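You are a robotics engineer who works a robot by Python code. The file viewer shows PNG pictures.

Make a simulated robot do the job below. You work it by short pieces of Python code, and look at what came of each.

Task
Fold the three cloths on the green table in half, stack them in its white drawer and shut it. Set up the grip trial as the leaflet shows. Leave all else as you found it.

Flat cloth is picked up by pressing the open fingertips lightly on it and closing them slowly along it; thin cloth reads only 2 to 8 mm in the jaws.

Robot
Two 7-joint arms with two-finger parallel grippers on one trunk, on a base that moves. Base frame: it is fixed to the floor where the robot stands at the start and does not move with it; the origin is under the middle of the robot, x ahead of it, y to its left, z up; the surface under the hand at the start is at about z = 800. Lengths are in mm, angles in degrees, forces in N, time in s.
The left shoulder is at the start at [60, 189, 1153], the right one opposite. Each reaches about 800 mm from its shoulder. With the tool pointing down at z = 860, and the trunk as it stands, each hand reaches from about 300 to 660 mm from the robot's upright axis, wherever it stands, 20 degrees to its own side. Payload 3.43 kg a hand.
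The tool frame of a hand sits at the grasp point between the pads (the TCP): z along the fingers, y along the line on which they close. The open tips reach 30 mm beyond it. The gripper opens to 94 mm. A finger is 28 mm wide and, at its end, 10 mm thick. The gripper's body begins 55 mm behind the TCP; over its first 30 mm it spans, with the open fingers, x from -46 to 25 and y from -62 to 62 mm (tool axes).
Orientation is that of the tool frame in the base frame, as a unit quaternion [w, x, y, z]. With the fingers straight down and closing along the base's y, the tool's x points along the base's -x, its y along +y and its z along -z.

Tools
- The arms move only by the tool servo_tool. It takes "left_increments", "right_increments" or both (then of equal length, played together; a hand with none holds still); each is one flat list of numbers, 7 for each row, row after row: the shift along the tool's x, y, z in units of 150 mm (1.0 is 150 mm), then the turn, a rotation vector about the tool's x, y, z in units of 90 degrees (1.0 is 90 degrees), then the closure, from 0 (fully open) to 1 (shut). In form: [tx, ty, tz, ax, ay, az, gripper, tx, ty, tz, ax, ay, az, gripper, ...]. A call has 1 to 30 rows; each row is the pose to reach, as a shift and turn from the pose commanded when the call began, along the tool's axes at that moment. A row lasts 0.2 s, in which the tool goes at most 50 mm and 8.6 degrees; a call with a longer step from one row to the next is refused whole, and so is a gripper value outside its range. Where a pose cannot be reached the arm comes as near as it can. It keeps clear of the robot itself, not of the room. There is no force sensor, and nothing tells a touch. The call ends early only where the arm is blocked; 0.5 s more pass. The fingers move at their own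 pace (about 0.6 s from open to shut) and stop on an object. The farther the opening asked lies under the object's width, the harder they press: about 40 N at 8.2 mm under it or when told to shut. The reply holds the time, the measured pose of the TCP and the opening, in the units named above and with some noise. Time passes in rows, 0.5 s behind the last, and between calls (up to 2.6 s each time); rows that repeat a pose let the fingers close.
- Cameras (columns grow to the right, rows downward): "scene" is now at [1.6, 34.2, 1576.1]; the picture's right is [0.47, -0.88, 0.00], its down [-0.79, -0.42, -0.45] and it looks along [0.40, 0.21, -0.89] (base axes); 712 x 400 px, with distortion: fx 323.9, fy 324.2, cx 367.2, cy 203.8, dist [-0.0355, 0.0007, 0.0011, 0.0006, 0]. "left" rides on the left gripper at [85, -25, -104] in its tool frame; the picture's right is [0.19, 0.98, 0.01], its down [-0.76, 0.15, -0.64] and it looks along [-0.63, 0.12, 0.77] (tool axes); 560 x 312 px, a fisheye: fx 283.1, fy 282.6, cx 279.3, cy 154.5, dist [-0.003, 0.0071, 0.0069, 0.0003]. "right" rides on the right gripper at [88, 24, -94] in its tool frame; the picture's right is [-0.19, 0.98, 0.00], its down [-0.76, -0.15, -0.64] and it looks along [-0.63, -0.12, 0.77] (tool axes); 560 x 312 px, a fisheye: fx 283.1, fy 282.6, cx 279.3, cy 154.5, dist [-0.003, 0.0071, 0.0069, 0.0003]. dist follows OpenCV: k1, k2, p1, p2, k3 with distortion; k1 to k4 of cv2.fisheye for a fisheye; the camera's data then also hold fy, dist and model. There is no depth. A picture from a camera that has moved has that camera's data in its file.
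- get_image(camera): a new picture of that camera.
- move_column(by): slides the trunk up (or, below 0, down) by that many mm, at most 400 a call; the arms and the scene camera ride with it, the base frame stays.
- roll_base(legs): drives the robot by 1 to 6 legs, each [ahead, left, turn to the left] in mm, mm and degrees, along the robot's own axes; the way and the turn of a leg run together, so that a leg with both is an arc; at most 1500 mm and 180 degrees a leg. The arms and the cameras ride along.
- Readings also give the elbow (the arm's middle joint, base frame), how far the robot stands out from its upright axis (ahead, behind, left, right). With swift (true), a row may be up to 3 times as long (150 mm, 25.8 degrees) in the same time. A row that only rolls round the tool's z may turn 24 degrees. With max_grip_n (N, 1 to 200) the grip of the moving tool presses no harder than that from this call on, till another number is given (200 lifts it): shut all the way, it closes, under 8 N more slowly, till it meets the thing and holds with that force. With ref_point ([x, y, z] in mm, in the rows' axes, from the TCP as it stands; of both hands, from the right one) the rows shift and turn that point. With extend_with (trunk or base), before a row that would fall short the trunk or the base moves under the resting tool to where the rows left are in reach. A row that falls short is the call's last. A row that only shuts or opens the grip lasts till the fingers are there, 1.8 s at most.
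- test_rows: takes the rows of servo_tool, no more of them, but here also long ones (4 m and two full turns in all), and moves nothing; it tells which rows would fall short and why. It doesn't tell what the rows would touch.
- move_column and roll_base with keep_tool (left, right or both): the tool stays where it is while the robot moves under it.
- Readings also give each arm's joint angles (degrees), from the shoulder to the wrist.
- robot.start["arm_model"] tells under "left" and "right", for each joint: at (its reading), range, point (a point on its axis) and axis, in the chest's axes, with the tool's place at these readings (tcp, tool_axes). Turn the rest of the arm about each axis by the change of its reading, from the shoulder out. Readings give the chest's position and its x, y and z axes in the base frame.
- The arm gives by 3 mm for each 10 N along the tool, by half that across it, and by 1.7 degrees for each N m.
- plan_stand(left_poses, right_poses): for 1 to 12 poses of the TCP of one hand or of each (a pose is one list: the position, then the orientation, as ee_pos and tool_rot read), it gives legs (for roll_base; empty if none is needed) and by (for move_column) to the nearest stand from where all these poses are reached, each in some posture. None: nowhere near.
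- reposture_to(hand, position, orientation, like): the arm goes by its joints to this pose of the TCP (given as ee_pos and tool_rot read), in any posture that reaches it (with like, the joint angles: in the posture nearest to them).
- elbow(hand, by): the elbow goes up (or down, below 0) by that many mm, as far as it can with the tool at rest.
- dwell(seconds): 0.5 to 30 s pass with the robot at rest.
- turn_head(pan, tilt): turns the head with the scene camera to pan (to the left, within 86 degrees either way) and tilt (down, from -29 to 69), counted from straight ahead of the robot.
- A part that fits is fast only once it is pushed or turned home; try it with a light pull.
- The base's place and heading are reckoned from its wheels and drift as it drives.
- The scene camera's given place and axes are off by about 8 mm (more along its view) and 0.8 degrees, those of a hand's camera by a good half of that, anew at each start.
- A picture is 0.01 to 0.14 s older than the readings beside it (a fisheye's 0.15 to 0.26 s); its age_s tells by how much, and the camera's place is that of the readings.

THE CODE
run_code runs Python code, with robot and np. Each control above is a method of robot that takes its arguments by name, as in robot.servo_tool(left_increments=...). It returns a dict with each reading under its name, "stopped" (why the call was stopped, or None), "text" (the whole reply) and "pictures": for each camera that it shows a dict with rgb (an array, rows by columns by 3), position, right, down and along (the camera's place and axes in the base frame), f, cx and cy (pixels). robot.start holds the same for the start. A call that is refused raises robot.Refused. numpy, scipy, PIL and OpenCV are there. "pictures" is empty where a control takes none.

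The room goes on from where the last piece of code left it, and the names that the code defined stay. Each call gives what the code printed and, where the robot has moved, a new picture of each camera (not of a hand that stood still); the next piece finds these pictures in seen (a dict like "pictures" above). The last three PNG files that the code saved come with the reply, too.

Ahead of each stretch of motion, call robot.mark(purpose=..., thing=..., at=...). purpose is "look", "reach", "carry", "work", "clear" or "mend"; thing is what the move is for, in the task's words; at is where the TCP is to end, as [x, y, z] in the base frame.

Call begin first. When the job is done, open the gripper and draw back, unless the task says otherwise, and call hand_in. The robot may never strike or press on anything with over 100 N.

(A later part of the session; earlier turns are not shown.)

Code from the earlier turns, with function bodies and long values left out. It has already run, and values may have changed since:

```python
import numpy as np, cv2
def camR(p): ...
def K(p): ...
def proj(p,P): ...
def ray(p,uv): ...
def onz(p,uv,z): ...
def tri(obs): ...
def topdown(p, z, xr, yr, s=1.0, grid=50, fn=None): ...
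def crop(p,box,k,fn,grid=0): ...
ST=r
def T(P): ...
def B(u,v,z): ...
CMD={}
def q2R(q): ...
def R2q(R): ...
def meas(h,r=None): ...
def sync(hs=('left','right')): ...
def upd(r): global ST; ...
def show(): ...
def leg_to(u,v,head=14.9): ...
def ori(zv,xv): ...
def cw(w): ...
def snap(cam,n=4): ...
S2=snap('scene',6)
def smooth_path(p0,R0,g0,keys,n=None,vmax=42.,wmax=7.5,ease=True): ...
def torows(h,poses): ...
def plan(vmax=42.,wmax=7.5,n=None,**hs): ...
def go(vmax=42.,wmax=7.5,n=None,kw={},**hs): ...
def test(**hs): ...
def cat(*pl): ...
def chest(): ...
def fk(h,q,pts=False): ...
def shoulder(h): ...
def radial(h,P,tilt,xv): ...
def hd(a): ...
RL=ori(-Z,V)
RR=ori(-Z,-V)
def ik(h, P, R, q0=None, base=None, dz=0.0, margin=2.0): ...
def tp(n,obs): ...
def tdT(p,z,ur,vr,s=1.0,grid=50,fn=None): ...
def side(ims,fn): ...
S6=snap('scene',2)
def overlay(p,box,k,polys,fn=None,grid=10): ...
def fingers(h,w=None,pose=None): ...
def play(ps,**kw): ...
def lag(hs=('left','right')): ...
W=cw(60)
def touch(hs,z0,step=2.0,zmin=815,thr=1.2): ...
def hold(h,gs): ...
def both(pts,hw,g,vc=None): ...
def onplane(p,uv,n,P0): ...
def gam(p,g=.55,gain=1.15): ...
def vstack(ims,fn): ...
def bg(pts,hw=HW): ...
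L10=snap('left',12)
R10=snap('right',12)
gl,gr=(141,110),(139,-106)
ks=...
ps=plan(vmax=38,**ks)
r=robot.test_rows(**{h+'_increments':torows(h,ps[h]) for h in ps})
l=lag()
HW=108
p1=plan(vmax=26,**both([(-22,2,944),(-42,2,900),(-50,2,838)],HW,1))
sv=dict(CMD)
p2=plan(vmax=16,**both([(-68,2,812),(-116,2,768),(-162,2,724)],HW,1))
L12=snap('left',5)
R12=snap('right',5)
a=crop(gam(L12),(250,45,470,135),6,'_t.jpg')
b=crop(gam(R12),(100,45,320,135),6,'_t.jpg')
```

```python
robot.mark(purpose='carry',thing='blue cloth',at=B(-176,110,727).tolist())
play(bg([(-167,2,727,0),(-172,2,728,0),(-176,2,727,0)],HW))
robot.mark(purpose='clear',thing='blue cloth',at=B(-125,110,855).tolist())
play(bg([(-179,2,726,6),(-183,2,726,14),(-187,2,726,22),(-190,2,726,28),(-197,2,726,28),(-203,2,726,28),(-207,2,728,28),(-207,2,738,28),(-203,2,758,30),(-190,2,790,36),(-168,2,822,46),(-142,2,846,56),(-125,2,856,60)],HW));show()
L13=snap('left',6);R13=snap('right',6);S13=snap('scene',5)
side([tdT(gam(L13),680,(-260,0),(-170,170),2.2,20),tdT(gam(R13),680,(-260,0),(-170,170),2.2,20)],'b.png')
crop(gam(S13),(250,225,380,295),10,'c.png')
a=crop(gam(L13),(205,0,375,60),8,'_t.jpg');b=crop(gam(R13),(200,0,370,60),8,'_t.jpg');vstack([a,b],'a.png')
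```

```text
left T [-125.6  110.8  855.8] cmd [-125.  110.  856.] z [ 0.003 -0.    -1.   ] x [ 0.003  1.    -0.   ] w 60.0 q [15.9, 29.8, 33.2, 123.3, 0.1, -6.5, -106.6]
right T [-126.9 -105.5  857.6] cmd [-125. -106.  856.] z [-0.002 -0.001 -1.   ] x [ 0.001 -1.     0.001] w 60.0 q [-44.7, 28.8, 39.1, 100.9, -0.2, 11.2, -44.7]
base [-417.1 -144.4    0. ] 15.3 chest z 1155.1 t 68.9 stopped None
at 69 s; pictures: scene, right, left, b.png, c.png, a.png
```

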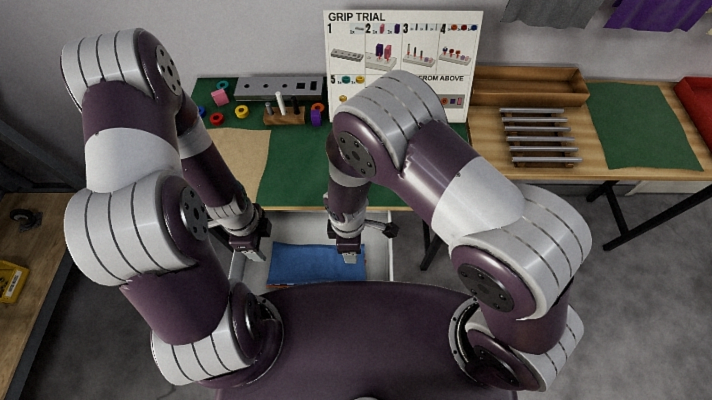

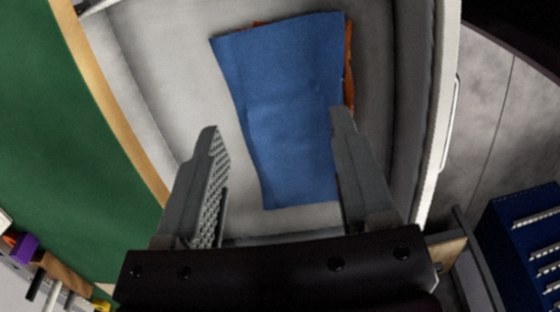

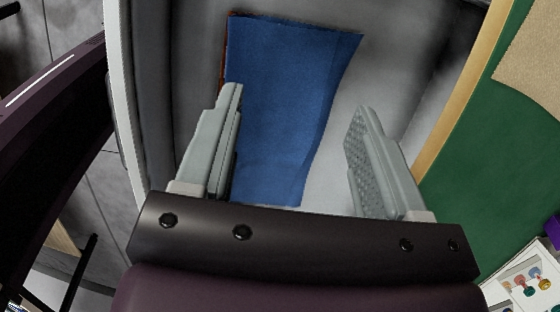

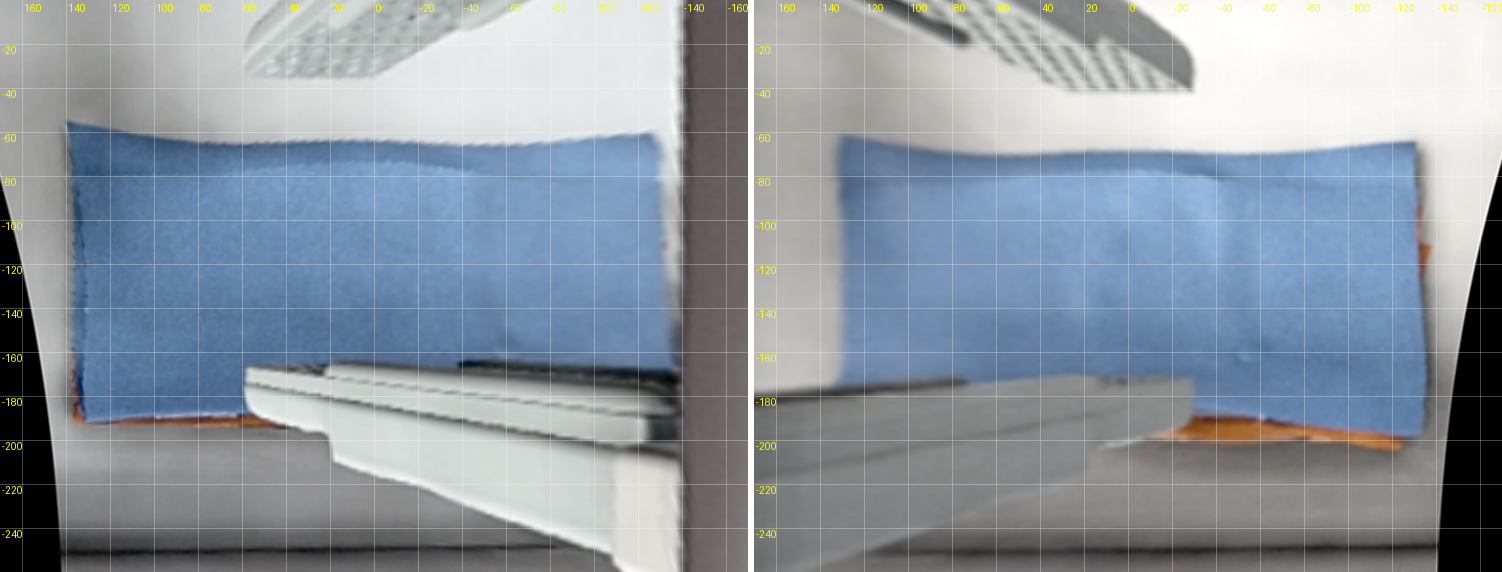

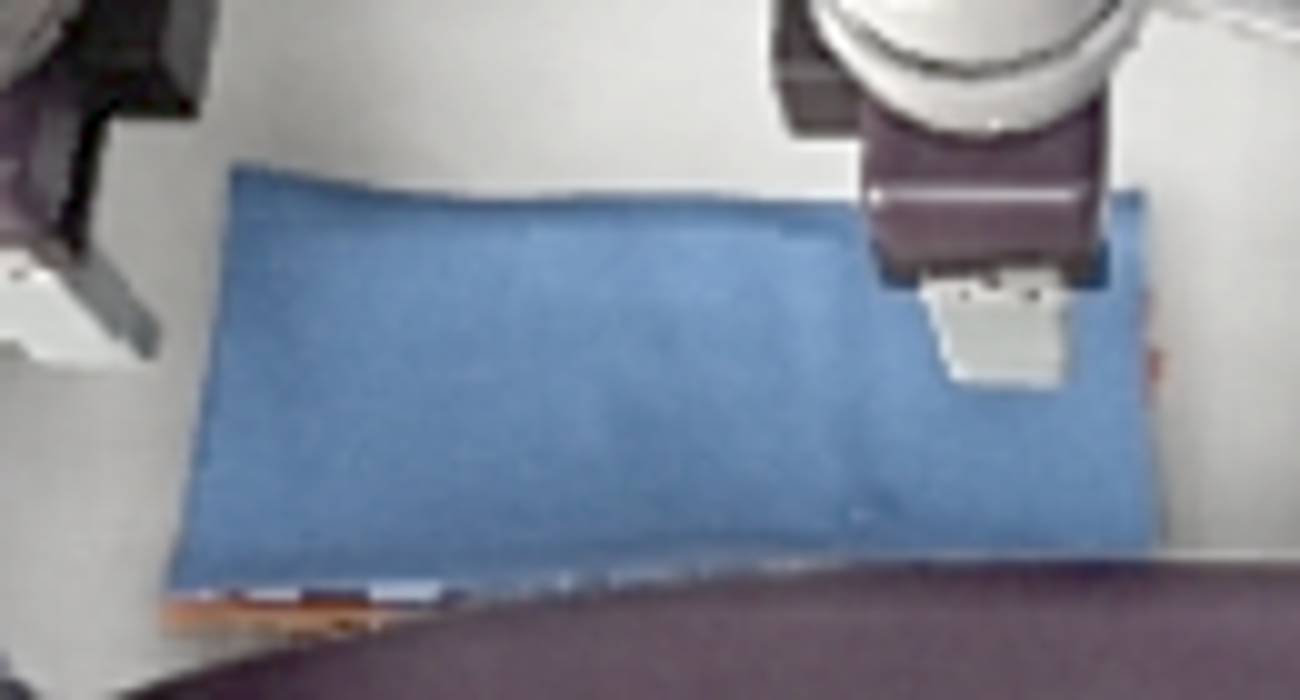

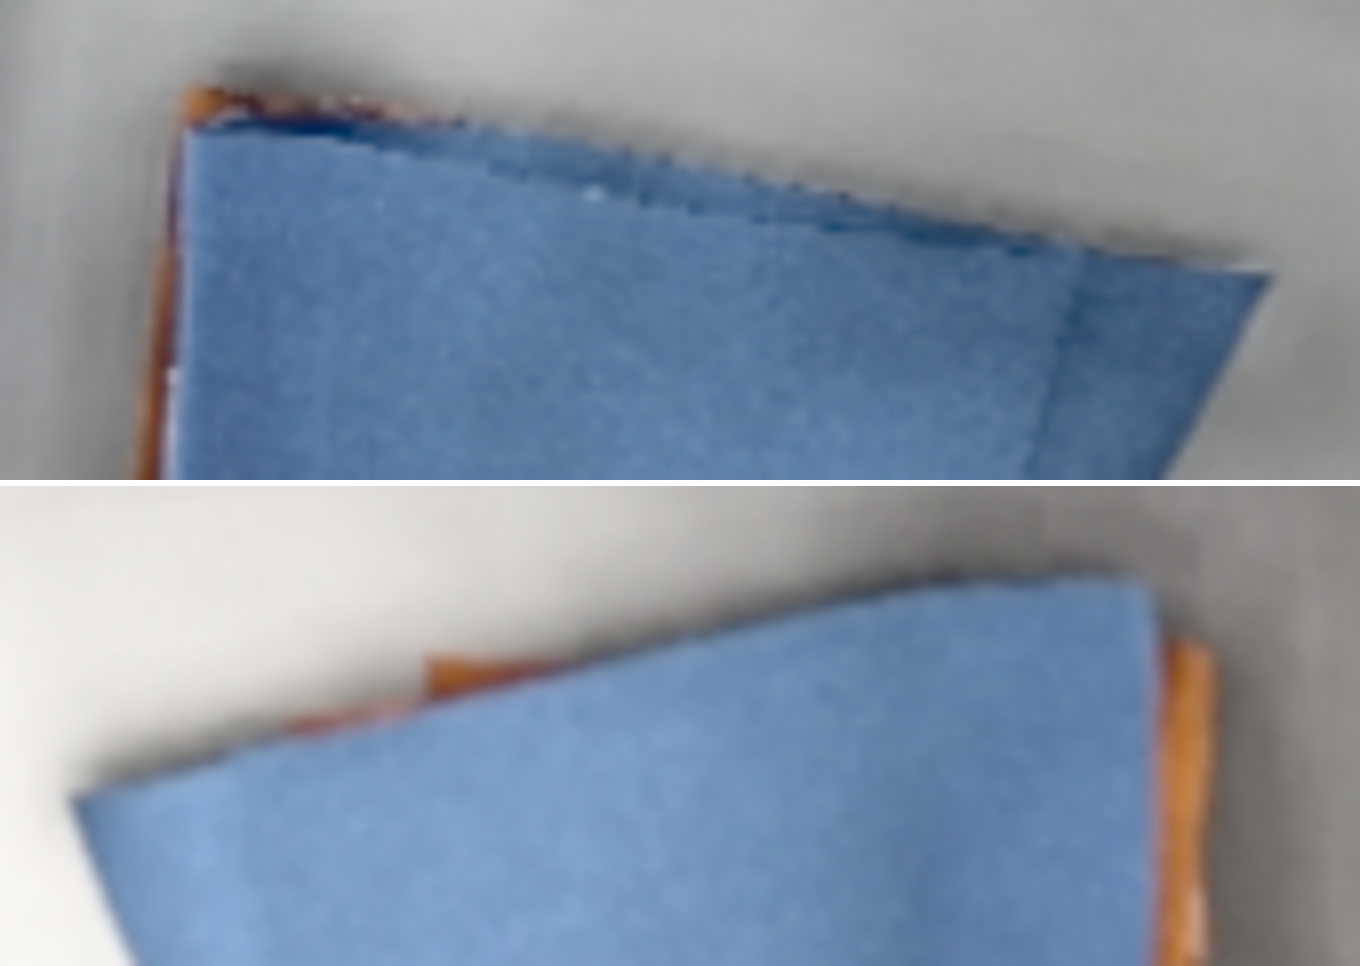

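```python
robot.mark(purpose='reach',thing='tan cloth',at=B(135,408,829).tolist())
lg=leg_to(-413,155,15.3);print(lg)
upd(robot.roll_base(legs=[lg]));sync();show()
L14=snap('left',3);R14=snap('right',3);S14=snap('scene',4)
side([tdT(L14,800,(-30,320),(120,480),1.4,20),tdT(R14,800,(-30,320),(120,480),1.4,20),tdT(S14,800,(-30,320),(120,480),1.4,20)],'a.png')
side([tdT(gam(R14),680,(-280,20),(-240,240),1.5,20),tdT(gam(S14),680,(-280,20),(-240,240),1.5,20)],'b.png')
```

```text
[6.147588010018367, 299.3811051554489, 0.0]
left T [-122.1  404.4  856.6] cmd [-122.1  404.4  856.6] z [ 0.003  0.002 -1.   ] x [0.006 1.    0.002] w 60.0 q [15.7, 29.7, 33.2, 123.3, 0.0, -6.4, -106.3]
right T [-124.1  187.5  857.3] cmd [-124.1  187.5  857.3] z [ 0.  0. -1.] x [-0.002 -1.     0.   ] w 60.0 q [-44.5, 28.8, 39.2, 100.9, -0.5, 11.1, -44.7]
base [-414.5  150.3    0. ] 15.1 chest z 1155.3 t 71.0 stopped None
at 71 s; pictures: scene, right, left, a.png, b.png
```

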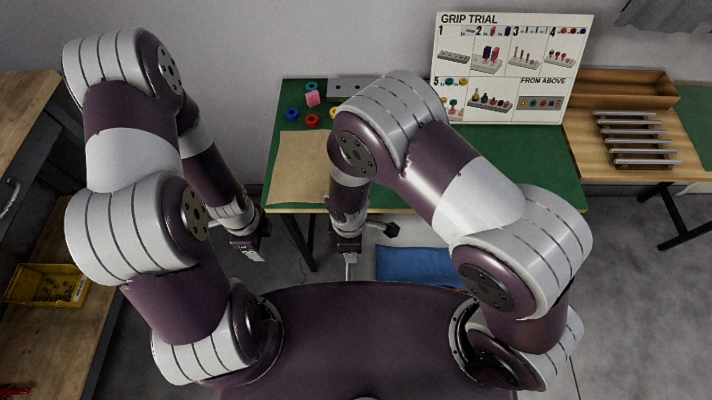

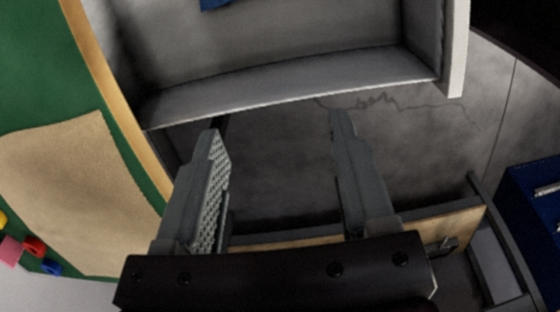

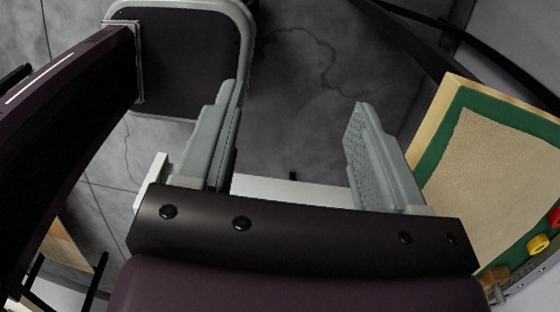

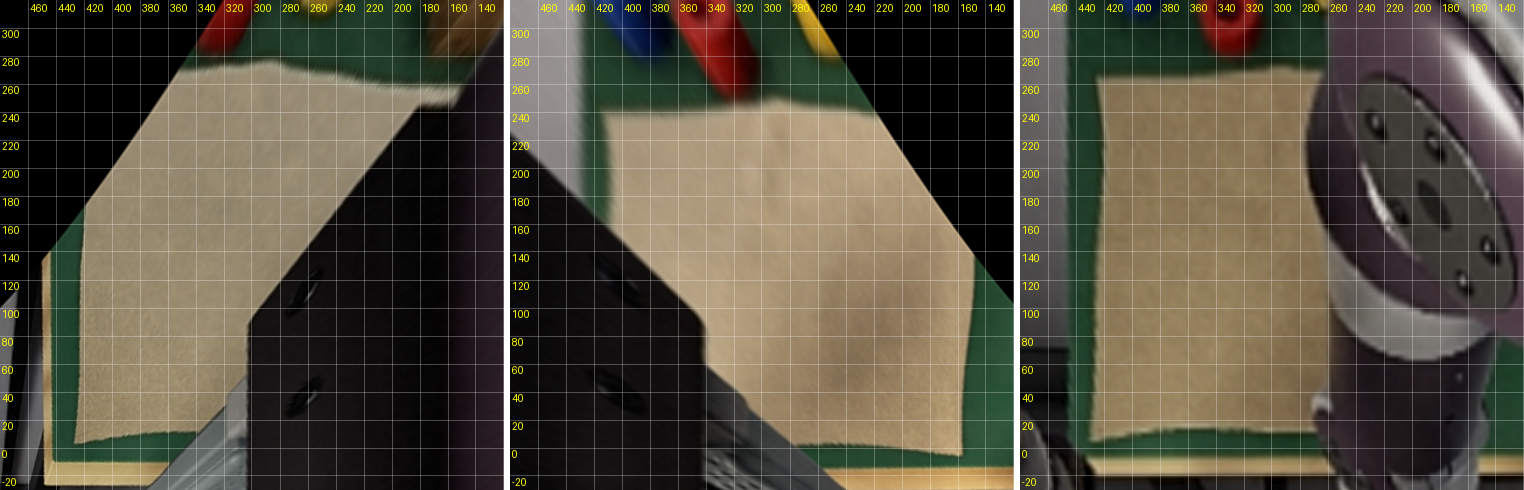

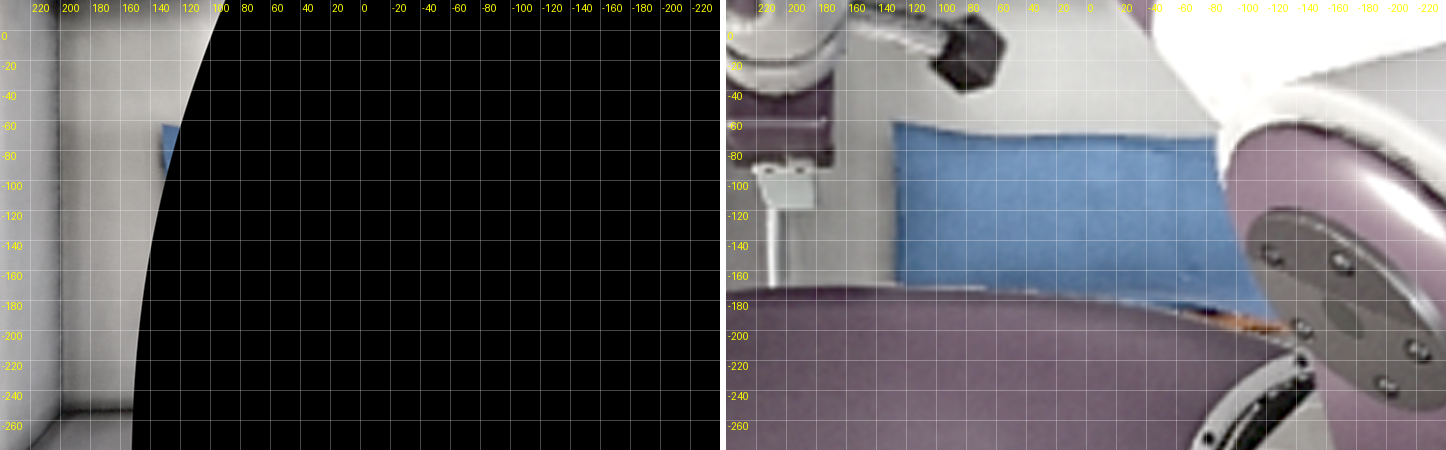

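```python
gl,gr=(130,397),(128,182)
ks=dict(left=[(B(-40,gl[1],872),RL,W),(B(70,gl[1],866),RL,W),(B(*gl,839),RL,W)],right=[(B(-40,gr[1],872),RR,W),(B(70,gr[1],866),RR,W),(B(*gr,839),RR,W)])
ps=plan(vmax=38,**ks)
r=robot.test_rows(**{h+'_increments':torows(h,ps[h]) for h in ps});print(r['text'])
if 'every row' in r['text']:
    robot.mark(purpose='reach',thing='tan cloth',at=B(*gl,829).tolist())
    play(ps);show();print(lag())
    L15=snap('left',2);R15=snap('right',2)
    side([tdT(L15,800,(-30,320),(110,480),2,20),tdT(R15,796,(-30,320),(110,480),2,20)],'a.png')
```

```text
every row is in reach
left T [129.6 399.5 838.5] cmd [130. 397. 839.] z [-0.    -0.003 -1.   ] x [-0.001  1.    -0.003] w 60.0 q [6.9, 61.8, 10.7, 72.0, 0.2, 35.4, -97.2]
right T [127.9 184.2 839.3] cmd [128. 182. 839.] z [ 0.001 -0.002 -1.   ] x [-0.002 -1.     0.002] w 60.0 q [-24.6, 67.0, 14.3, 52.2, -0.2, 46.3, -64.9]
base [-414.4  150.3    0. ] 15.1 chest z 1155.1 t 73.4 stopped None
{'left': [-0.4, 2.5, -0.5], 'right': [-0.1, 2.2, 0.3]}
at 73 s; pictures: scene, right, left, a.png
```

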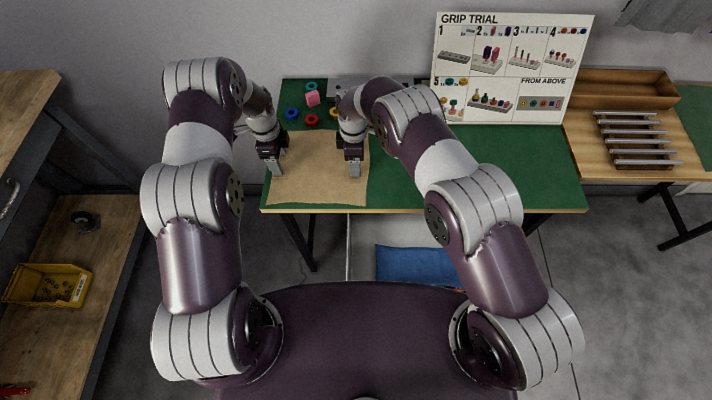

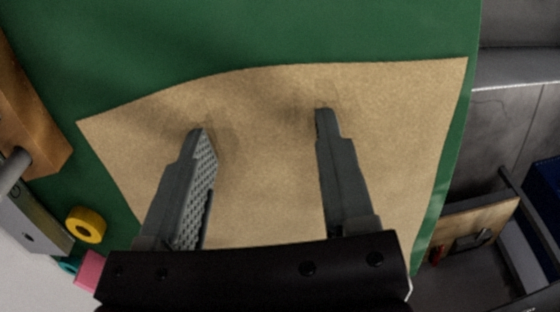

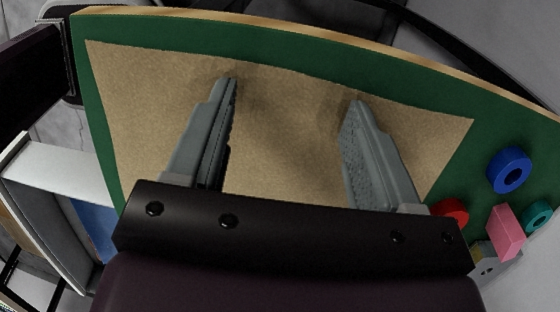

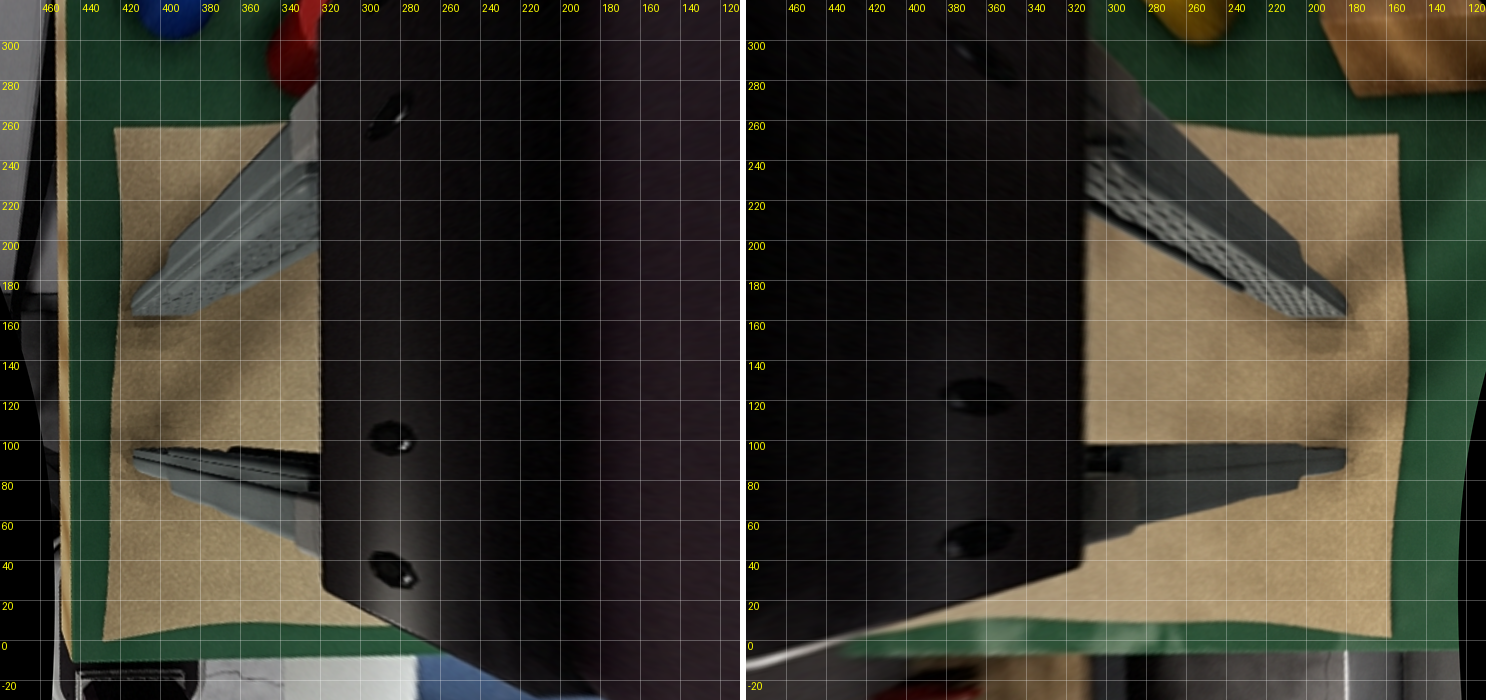

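```python
gl,gr=(130,391),(127,177)
go(vmax=7,left=[(B(*gl,834),RL,W),(B(*gl,827.5),RL,W)],right=[(B(*gr,834),RR,W),(B(*gr,828),RR,W)]);l=lag();print(l)
if min(l['left'][2]+.5,l['right'][2]-.3)>1.0:
    robot.mark(purpose='work',thing='tan cloth',at=B(50,391,950).tolist())
    gs=list(np.linspace(W,1,10)[1:])+[1]
    play({h:hold(h,gs) for h in('left','right')});print(ST['left_gripper_width'],ST['right_gripper_width'])
    if min(ST['left_gripper_width'],ST['right_gripper_width'])>1.0:
        go(vmax=22,left=[(B(124,391,880),RL,1),(B(92,391,935),RL,1),(B(45,391,952),RL,1)],right=[(B(122,177,880),RR,1),(B(92,177,935),RR,1),(B(45,177,952),RR,1)])
show()
```

```text
{'left': [-0.2, 1.9, 2.1], 'right': [0.3, 2.5, 2.4]}
1.9 2.3
left T [ 44.7 393.  952.1] cmd [ 45. 391. 952.] z [-0.003  0.    -1.   ] x [-0.001  1.     0.   ] w 1.9 q [7.3, 32.7, 15.9, 98.8, -0.2, 32.5, -97.4]
right T [ 45.1 179.4 952.1] cmd [ 45. 177. 952.] z [ 0.003 -0.    -1.   ] x [ 0.004 -1.     0.   ] w 2.3 q [-28.5, 35.8, 22.8, 79.8, -0.2, 41.4, -61.3]
base [-414.4  150.3    0. ] 15.1 chest z 1154.9 t 81.2 stopped None
at 81 s; pictures: scene, right, left
```

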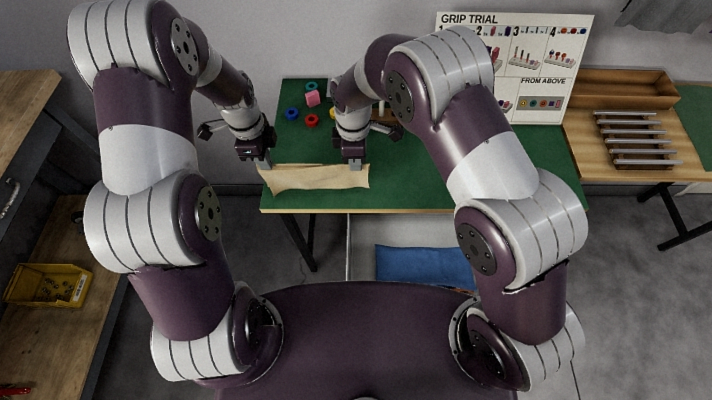

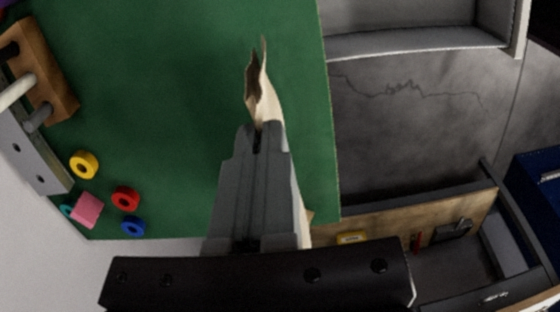

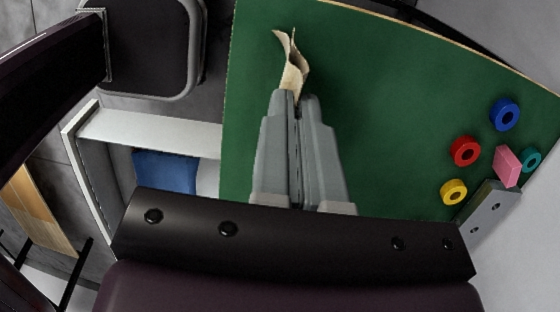

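```python
L16=snap('left',4);R16=snap('right',4)
HW=107;vc=-4
p1=plan(vmax=34,**both([(-5,190,950),(-36,50,925),(-42,vc,880),(-42,vc,828)],HW,1))
sv=dict(CMD)
for h in p1: CMD[h]=p1[h][-1][:2]
p2=plan(vmax=16,**both([(-80,vc,804),(-104,vc,786),(-174,vc,730)],HW,1));CMD.update(sv)
ps=cat(p1,p2);print(len(ps['left']))
ex=bg([(-212,vc,730,28),(-200,vc,800,30)],HW)
r=robot.test_rows(**{h+'_increments':torows(h,ps[h]+ex[h]) for h in ps});print(r['text'])
if 'every row' in r['text']:
    robot.mark(purpose='carry',thing='tan cloth',at=B(-174,vc+HW,730).tolist())
    play(ps);show();print(lag())
    L17=snap('left',5);R17=snap('right',5)
    side([tdT(gam(L17,.7),685,(-260,0),(-170,170),2.2,20),tdT(gam(R17,.7),685,(-260,0),(-170,170),2.2,20)],'b.png')
    a=crop(gam(L17,.7),(240,45,470,135),6,'_t.jpg');b=crop(gam(R17,.7),(100,45,330,135),6,'_t.jpg');vstack([a,b],'a.png')
```

```text
25
every row is in reach
left T [-174.6  103.9  730.9] cmd [-174.  103.  730.] z [-0.    -0.003 -1.   ] x [-0.001  1.    -0.003] w 1.9 q [-52.6, 57.5, 31.7, 97.7, -0.3, -7.2, -37.4]
right T [-173.5 -110.4  730.6] cmd [-174. -111.  730.] z [ 0.002 -0.009 -1.   ] x [-0.001 -1.     0.009] w 2.3 q [21.2, 37.4, 68.7, 91.1, 1.5, -17.6, -112.4]
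base [-414.4  150.3    0. ] 15.1 chest z 1156.1 t 87.7 stopped None
{'left': [-0.6, 0.9, 0.9], 'right': [0.5, 0.6, 0.6]}
at 88 s; pictures: scene, right, left, b.png, a.png
```

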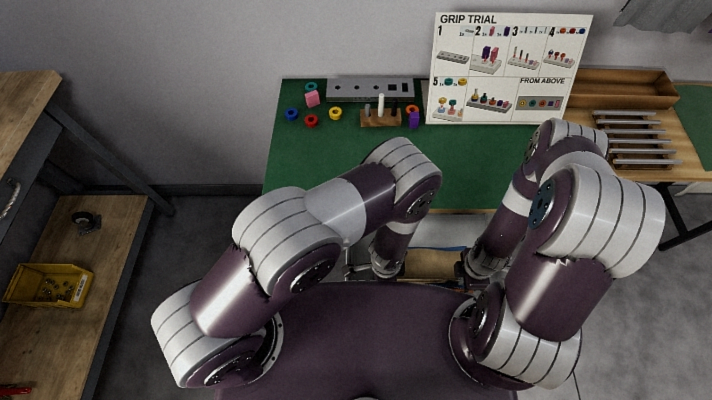

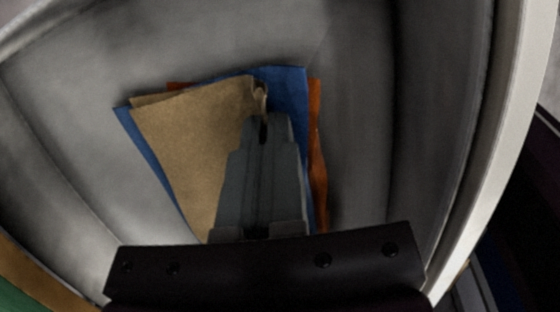

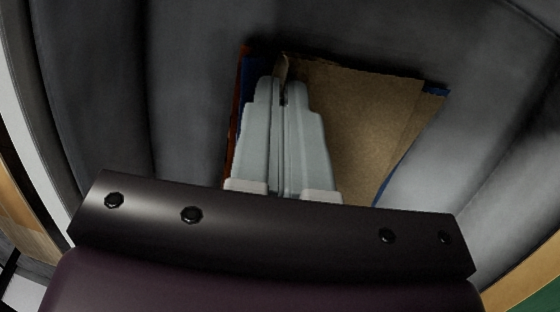

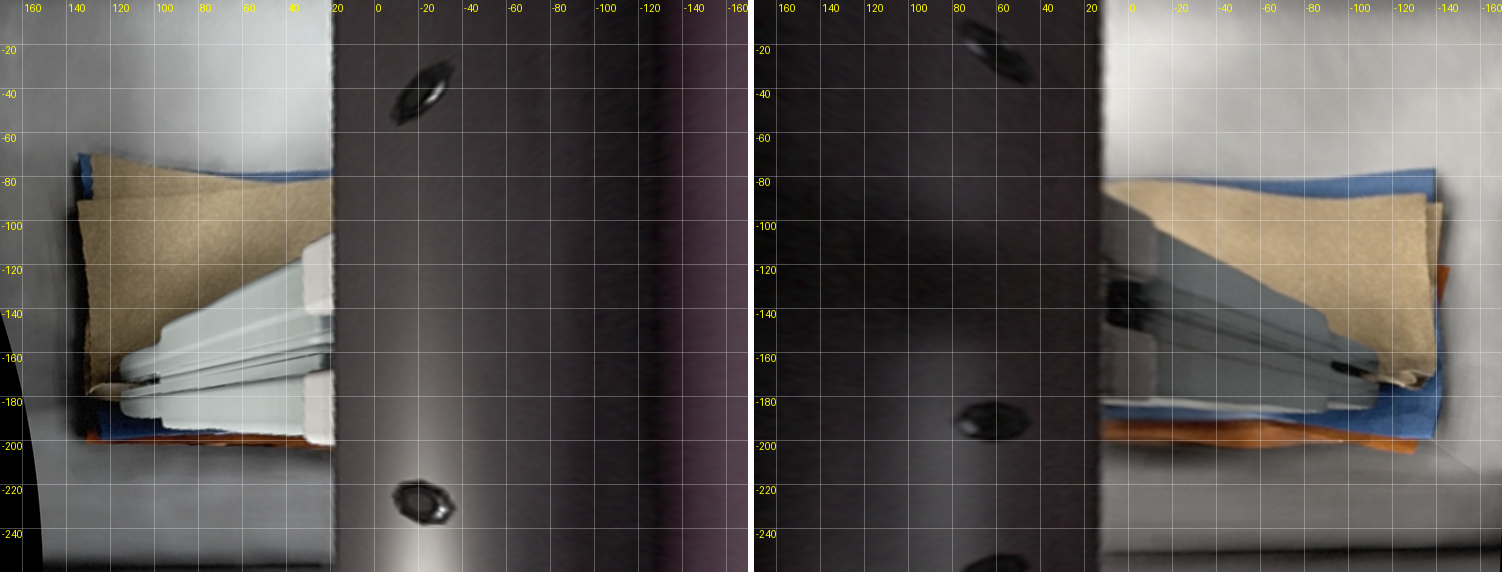

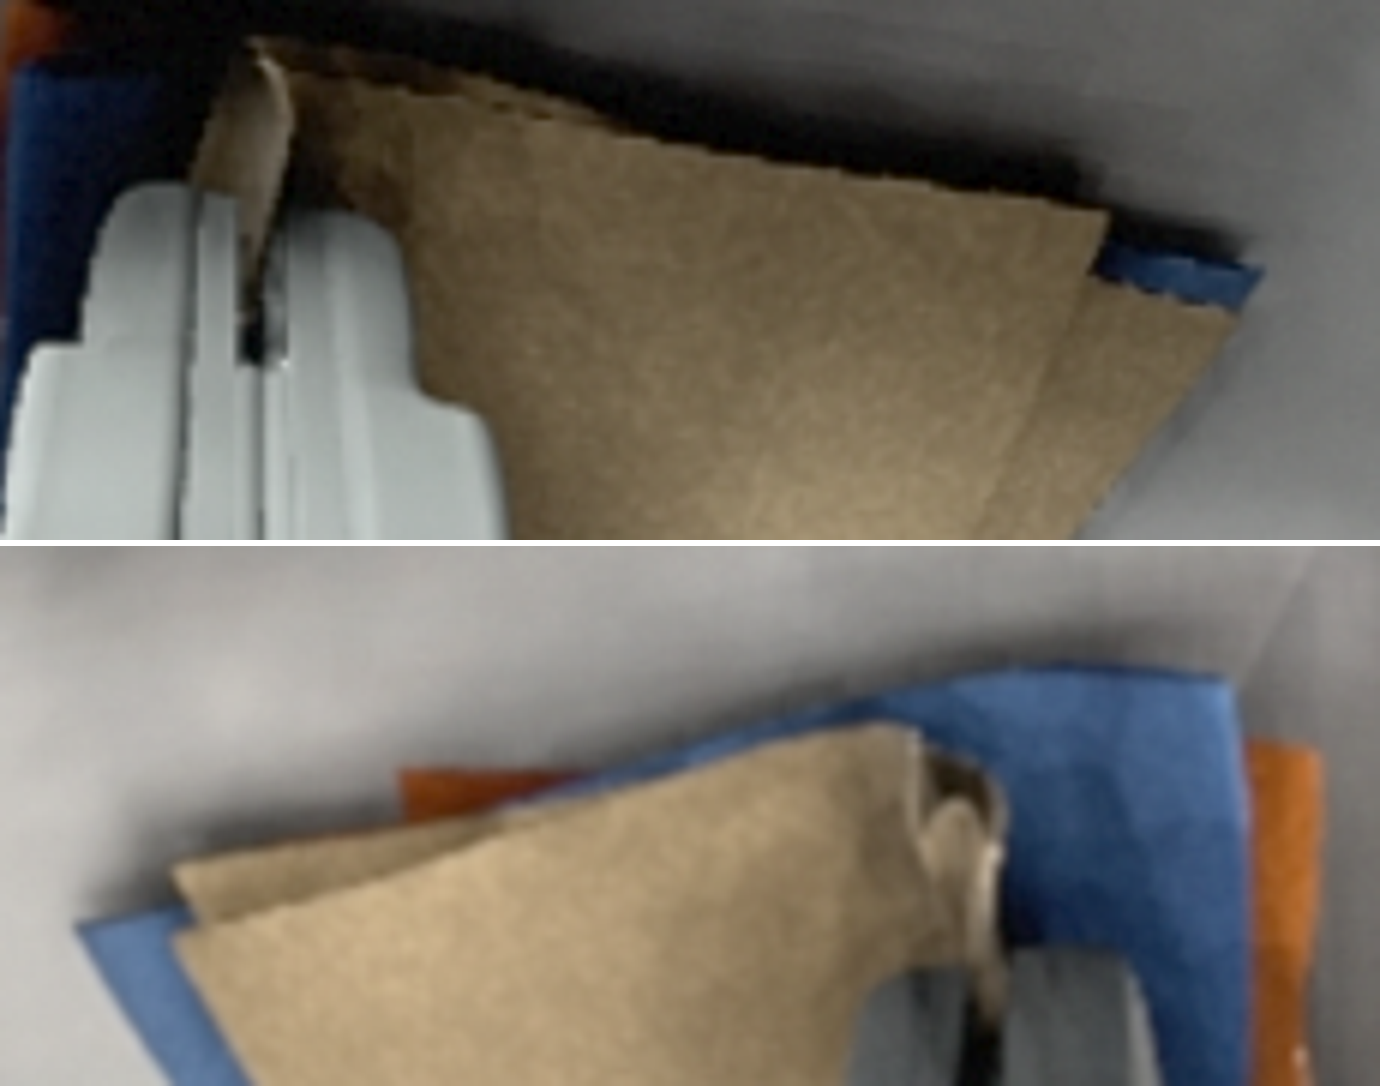

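```python
S17=snap('scene',10)
robot.mark(purpose='clear',thing='tan cloth',at=B(-150,vc+HW,850).tolist())
play(bg([(-177,vc,730,6),(-181,vc,730,14),(-185,vc,730,22),(-188,vc,730,28),(-195,vc,730,28),(-202,vc,730,28),(-207,vc,731,28),(-208,vc,740,28),(-205,vc,760,28),(-195,vc,792,28),(-178,vc,822,28),(-160,vc,843,28),(-150,vc,850,28)],HW));show()
L18=snap('left',6);R18=snap('right',6);S18=snap('scene',5)
side([tdT(gam(L18,.7),685,(-260,0),(-170,170),2.2,20),tdT(gam(R18,.7),685,(-260,0),(-170,170),2.2,20)],'b.png')
crop(S17,(275,68,435,138),9,'c.png',10)
a=crop(gam(L18,.7),(205,0,375,60),8,'_t.jpg');b=crop(gam(R18,.7),(170,0,340,60),8,'_t.jpg');vstack([a,b],'a.png')
```

```text
left T [-150.8  104.3  850.6] cmd [-150.  103.  850.] z [-0.002 -0.001 -1.   ] x [ 0.001  1.    -0.001] w 27.7 q [-49.0, 33.9, 31.4, 108.8, 0.7, 5.9, -42.0]
right T [-150.2 -110.1  850.6] cmd [-150. -111.  850.] z [-0.002 -0.001 -1.   ] x [-0.002 -1.     0.001] w 28.5 q [19.2, 15.2, 55.2, 114.4, 1.1, -4.8, -109.9]
base [-414.4  150.3    0. ] 15.1 chest z 1154.4 t 90.8 stopped None
at 91 s; pictures: scene, right, left, b.png, c.png, a.png
```

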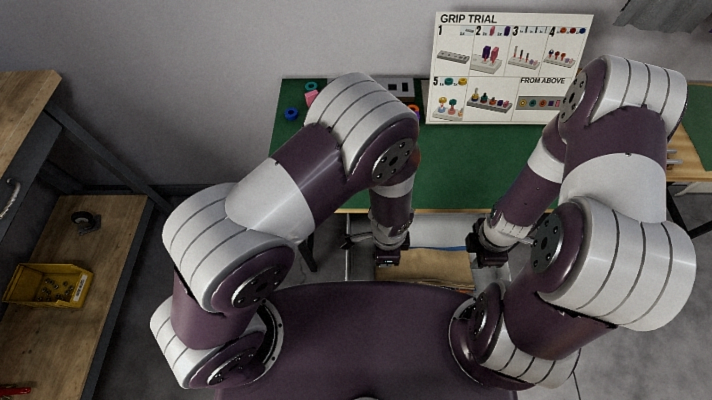

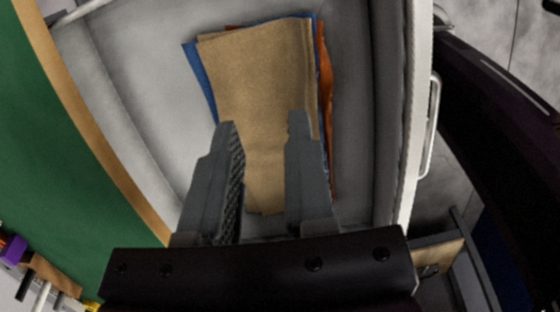

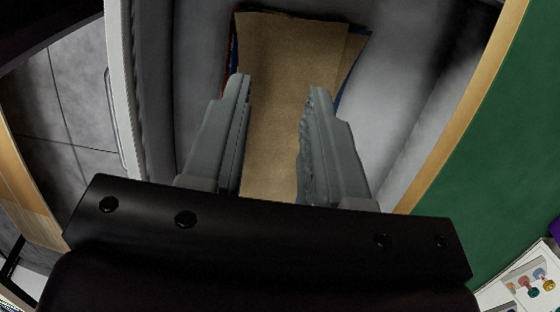

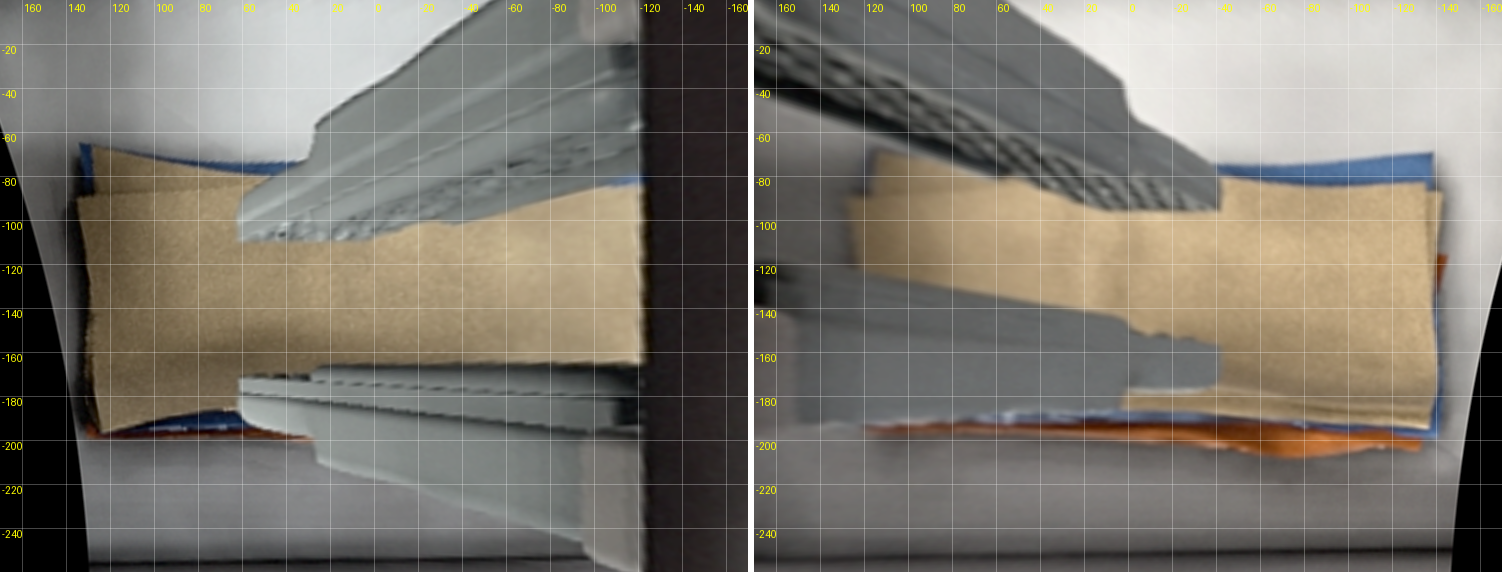

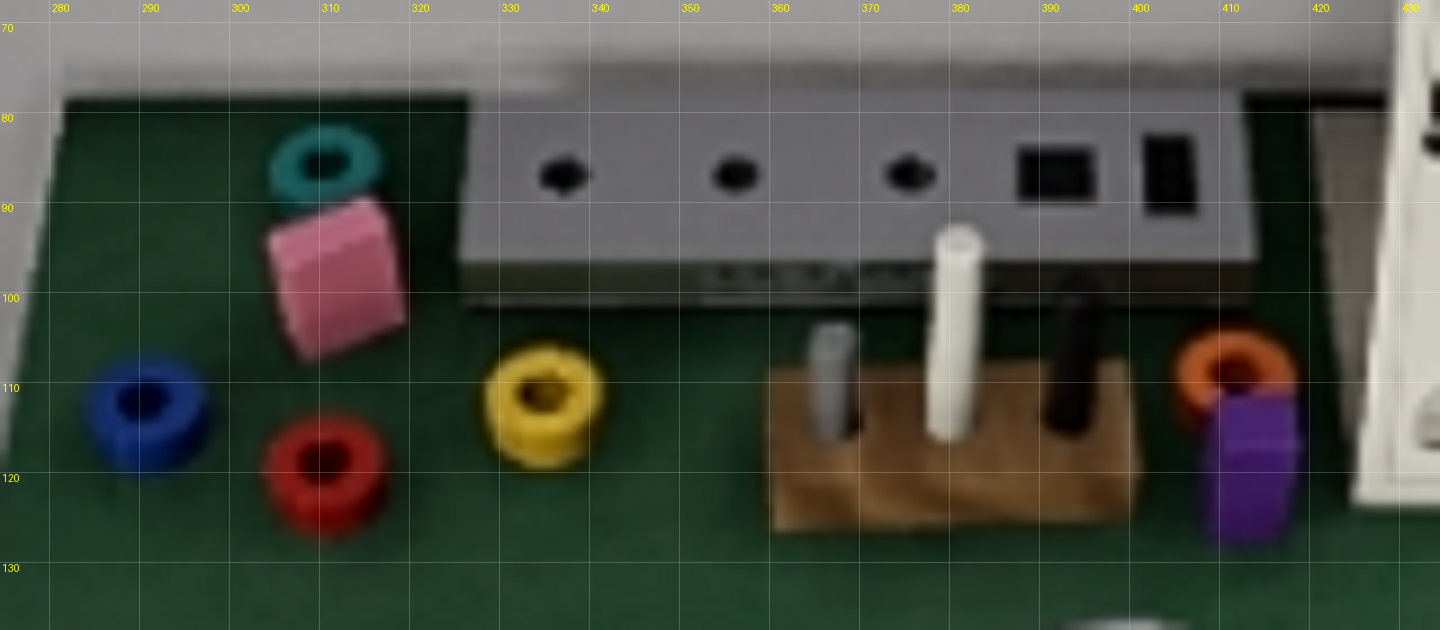

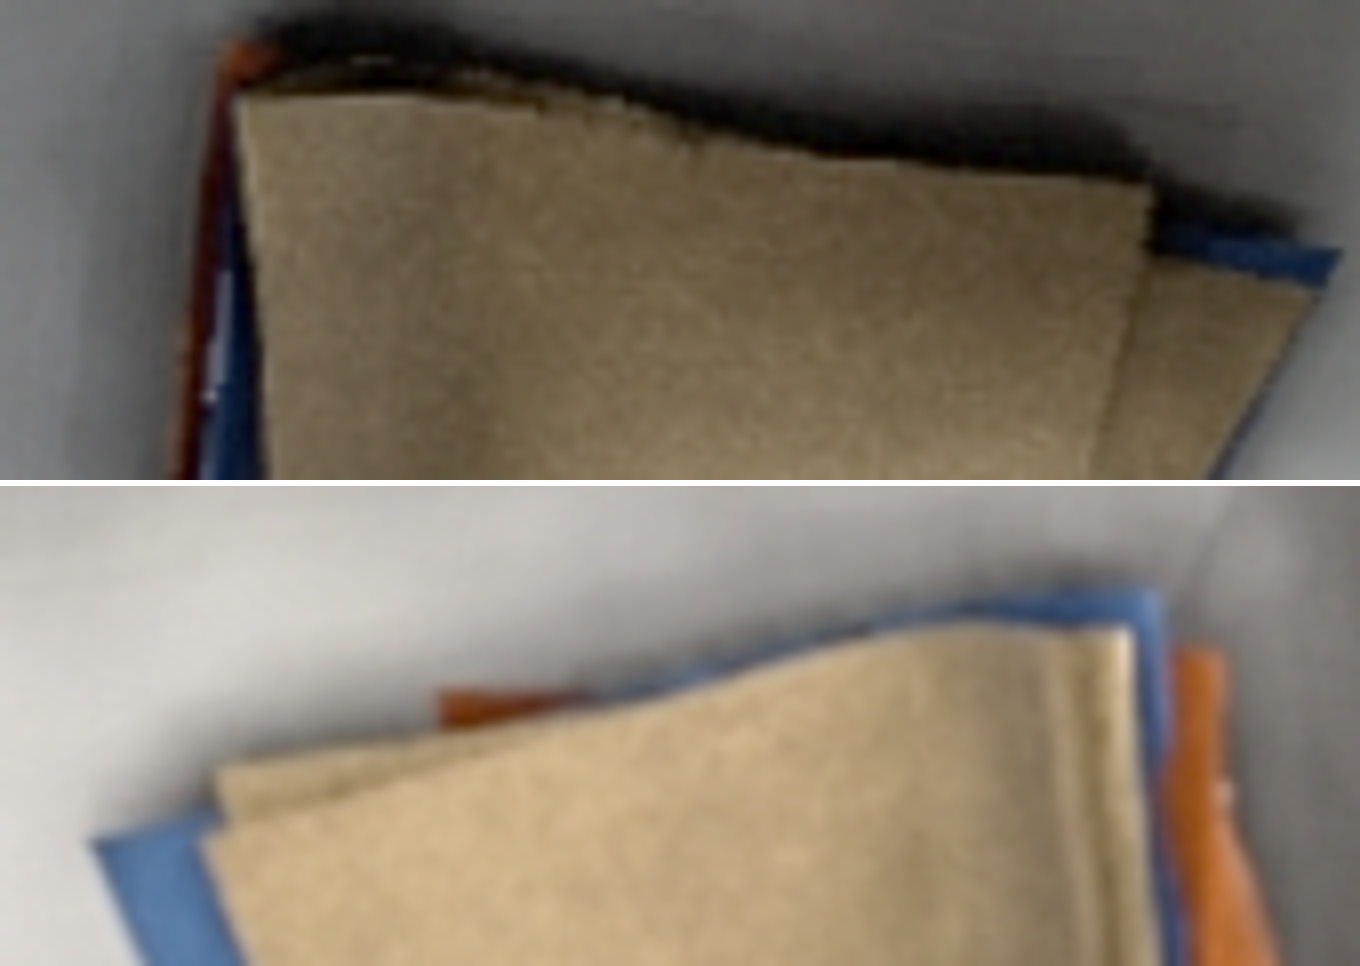

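```python
crop(R16,(0,0,180,260),4,'a.png',10)
crop(L16,(420,80,560,270),6,'b.png',10)
crop(S17,(400,0,610,140),6,'c.png',10)
pts={'blue':((290.7,112),820),'red':((310.5,119),820),'yellow':((334.8,111),820),'teal':((310.6,85.6),820),'orange':((411.7,109),820),
'h1':((337.2,87),830),'h2':((356.3,87),830),'h3':((375.5,87),830),'sq':((391.8,87),830),'slot':((404.4,87),830),
'plate fl':((325.5,96.5),830),'plate fr':((414.2,96.5),830),'plate bl':((326.8,77.8),830),'plate fl bottom':((326.5,101.7),800),'table bl':((281.8,78.6),800),'leaflet bl':((424.5,123.3),800),
'stand fl':((360.5,126.3),800),'purple foot':((412.5,128),800),'pink foot l':((308,107.5),800),'pink foot r':((319.6,103.2),800)}
for k,(uv,z) in pts.items(): print(k,T(onz(S17,uv,z)).round())
```

```text
blue [324. 394. 820.]
red [295. 328. 820.]
yellow [328. 255. 820.]
teal [441. 342. 820.]
orange [337.  12. 820.]
h1 [424. 251. 830.]
h2 [424. 189. 830.]
h3 [424. 126. 830.]
sq [424.  73. 830.]
slot [424.  32. 830.]
plate fl [381. 287. 830.]
plate fr [382.   3. 830.]
plate bl [467. 288. 830.]
plate fl bottom [388. 287. 800.]
table bl [498. 450. 800.]
leaflet bl [297. -28. 800.]
stand fl [283. 174. 800.]
purple foot [277.  11. 800.]
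pink foot l [362. 346. 800.]
pink foot r [382. 309. 800.]
at 91 s; pictures: a.png, b.png, c.png
```

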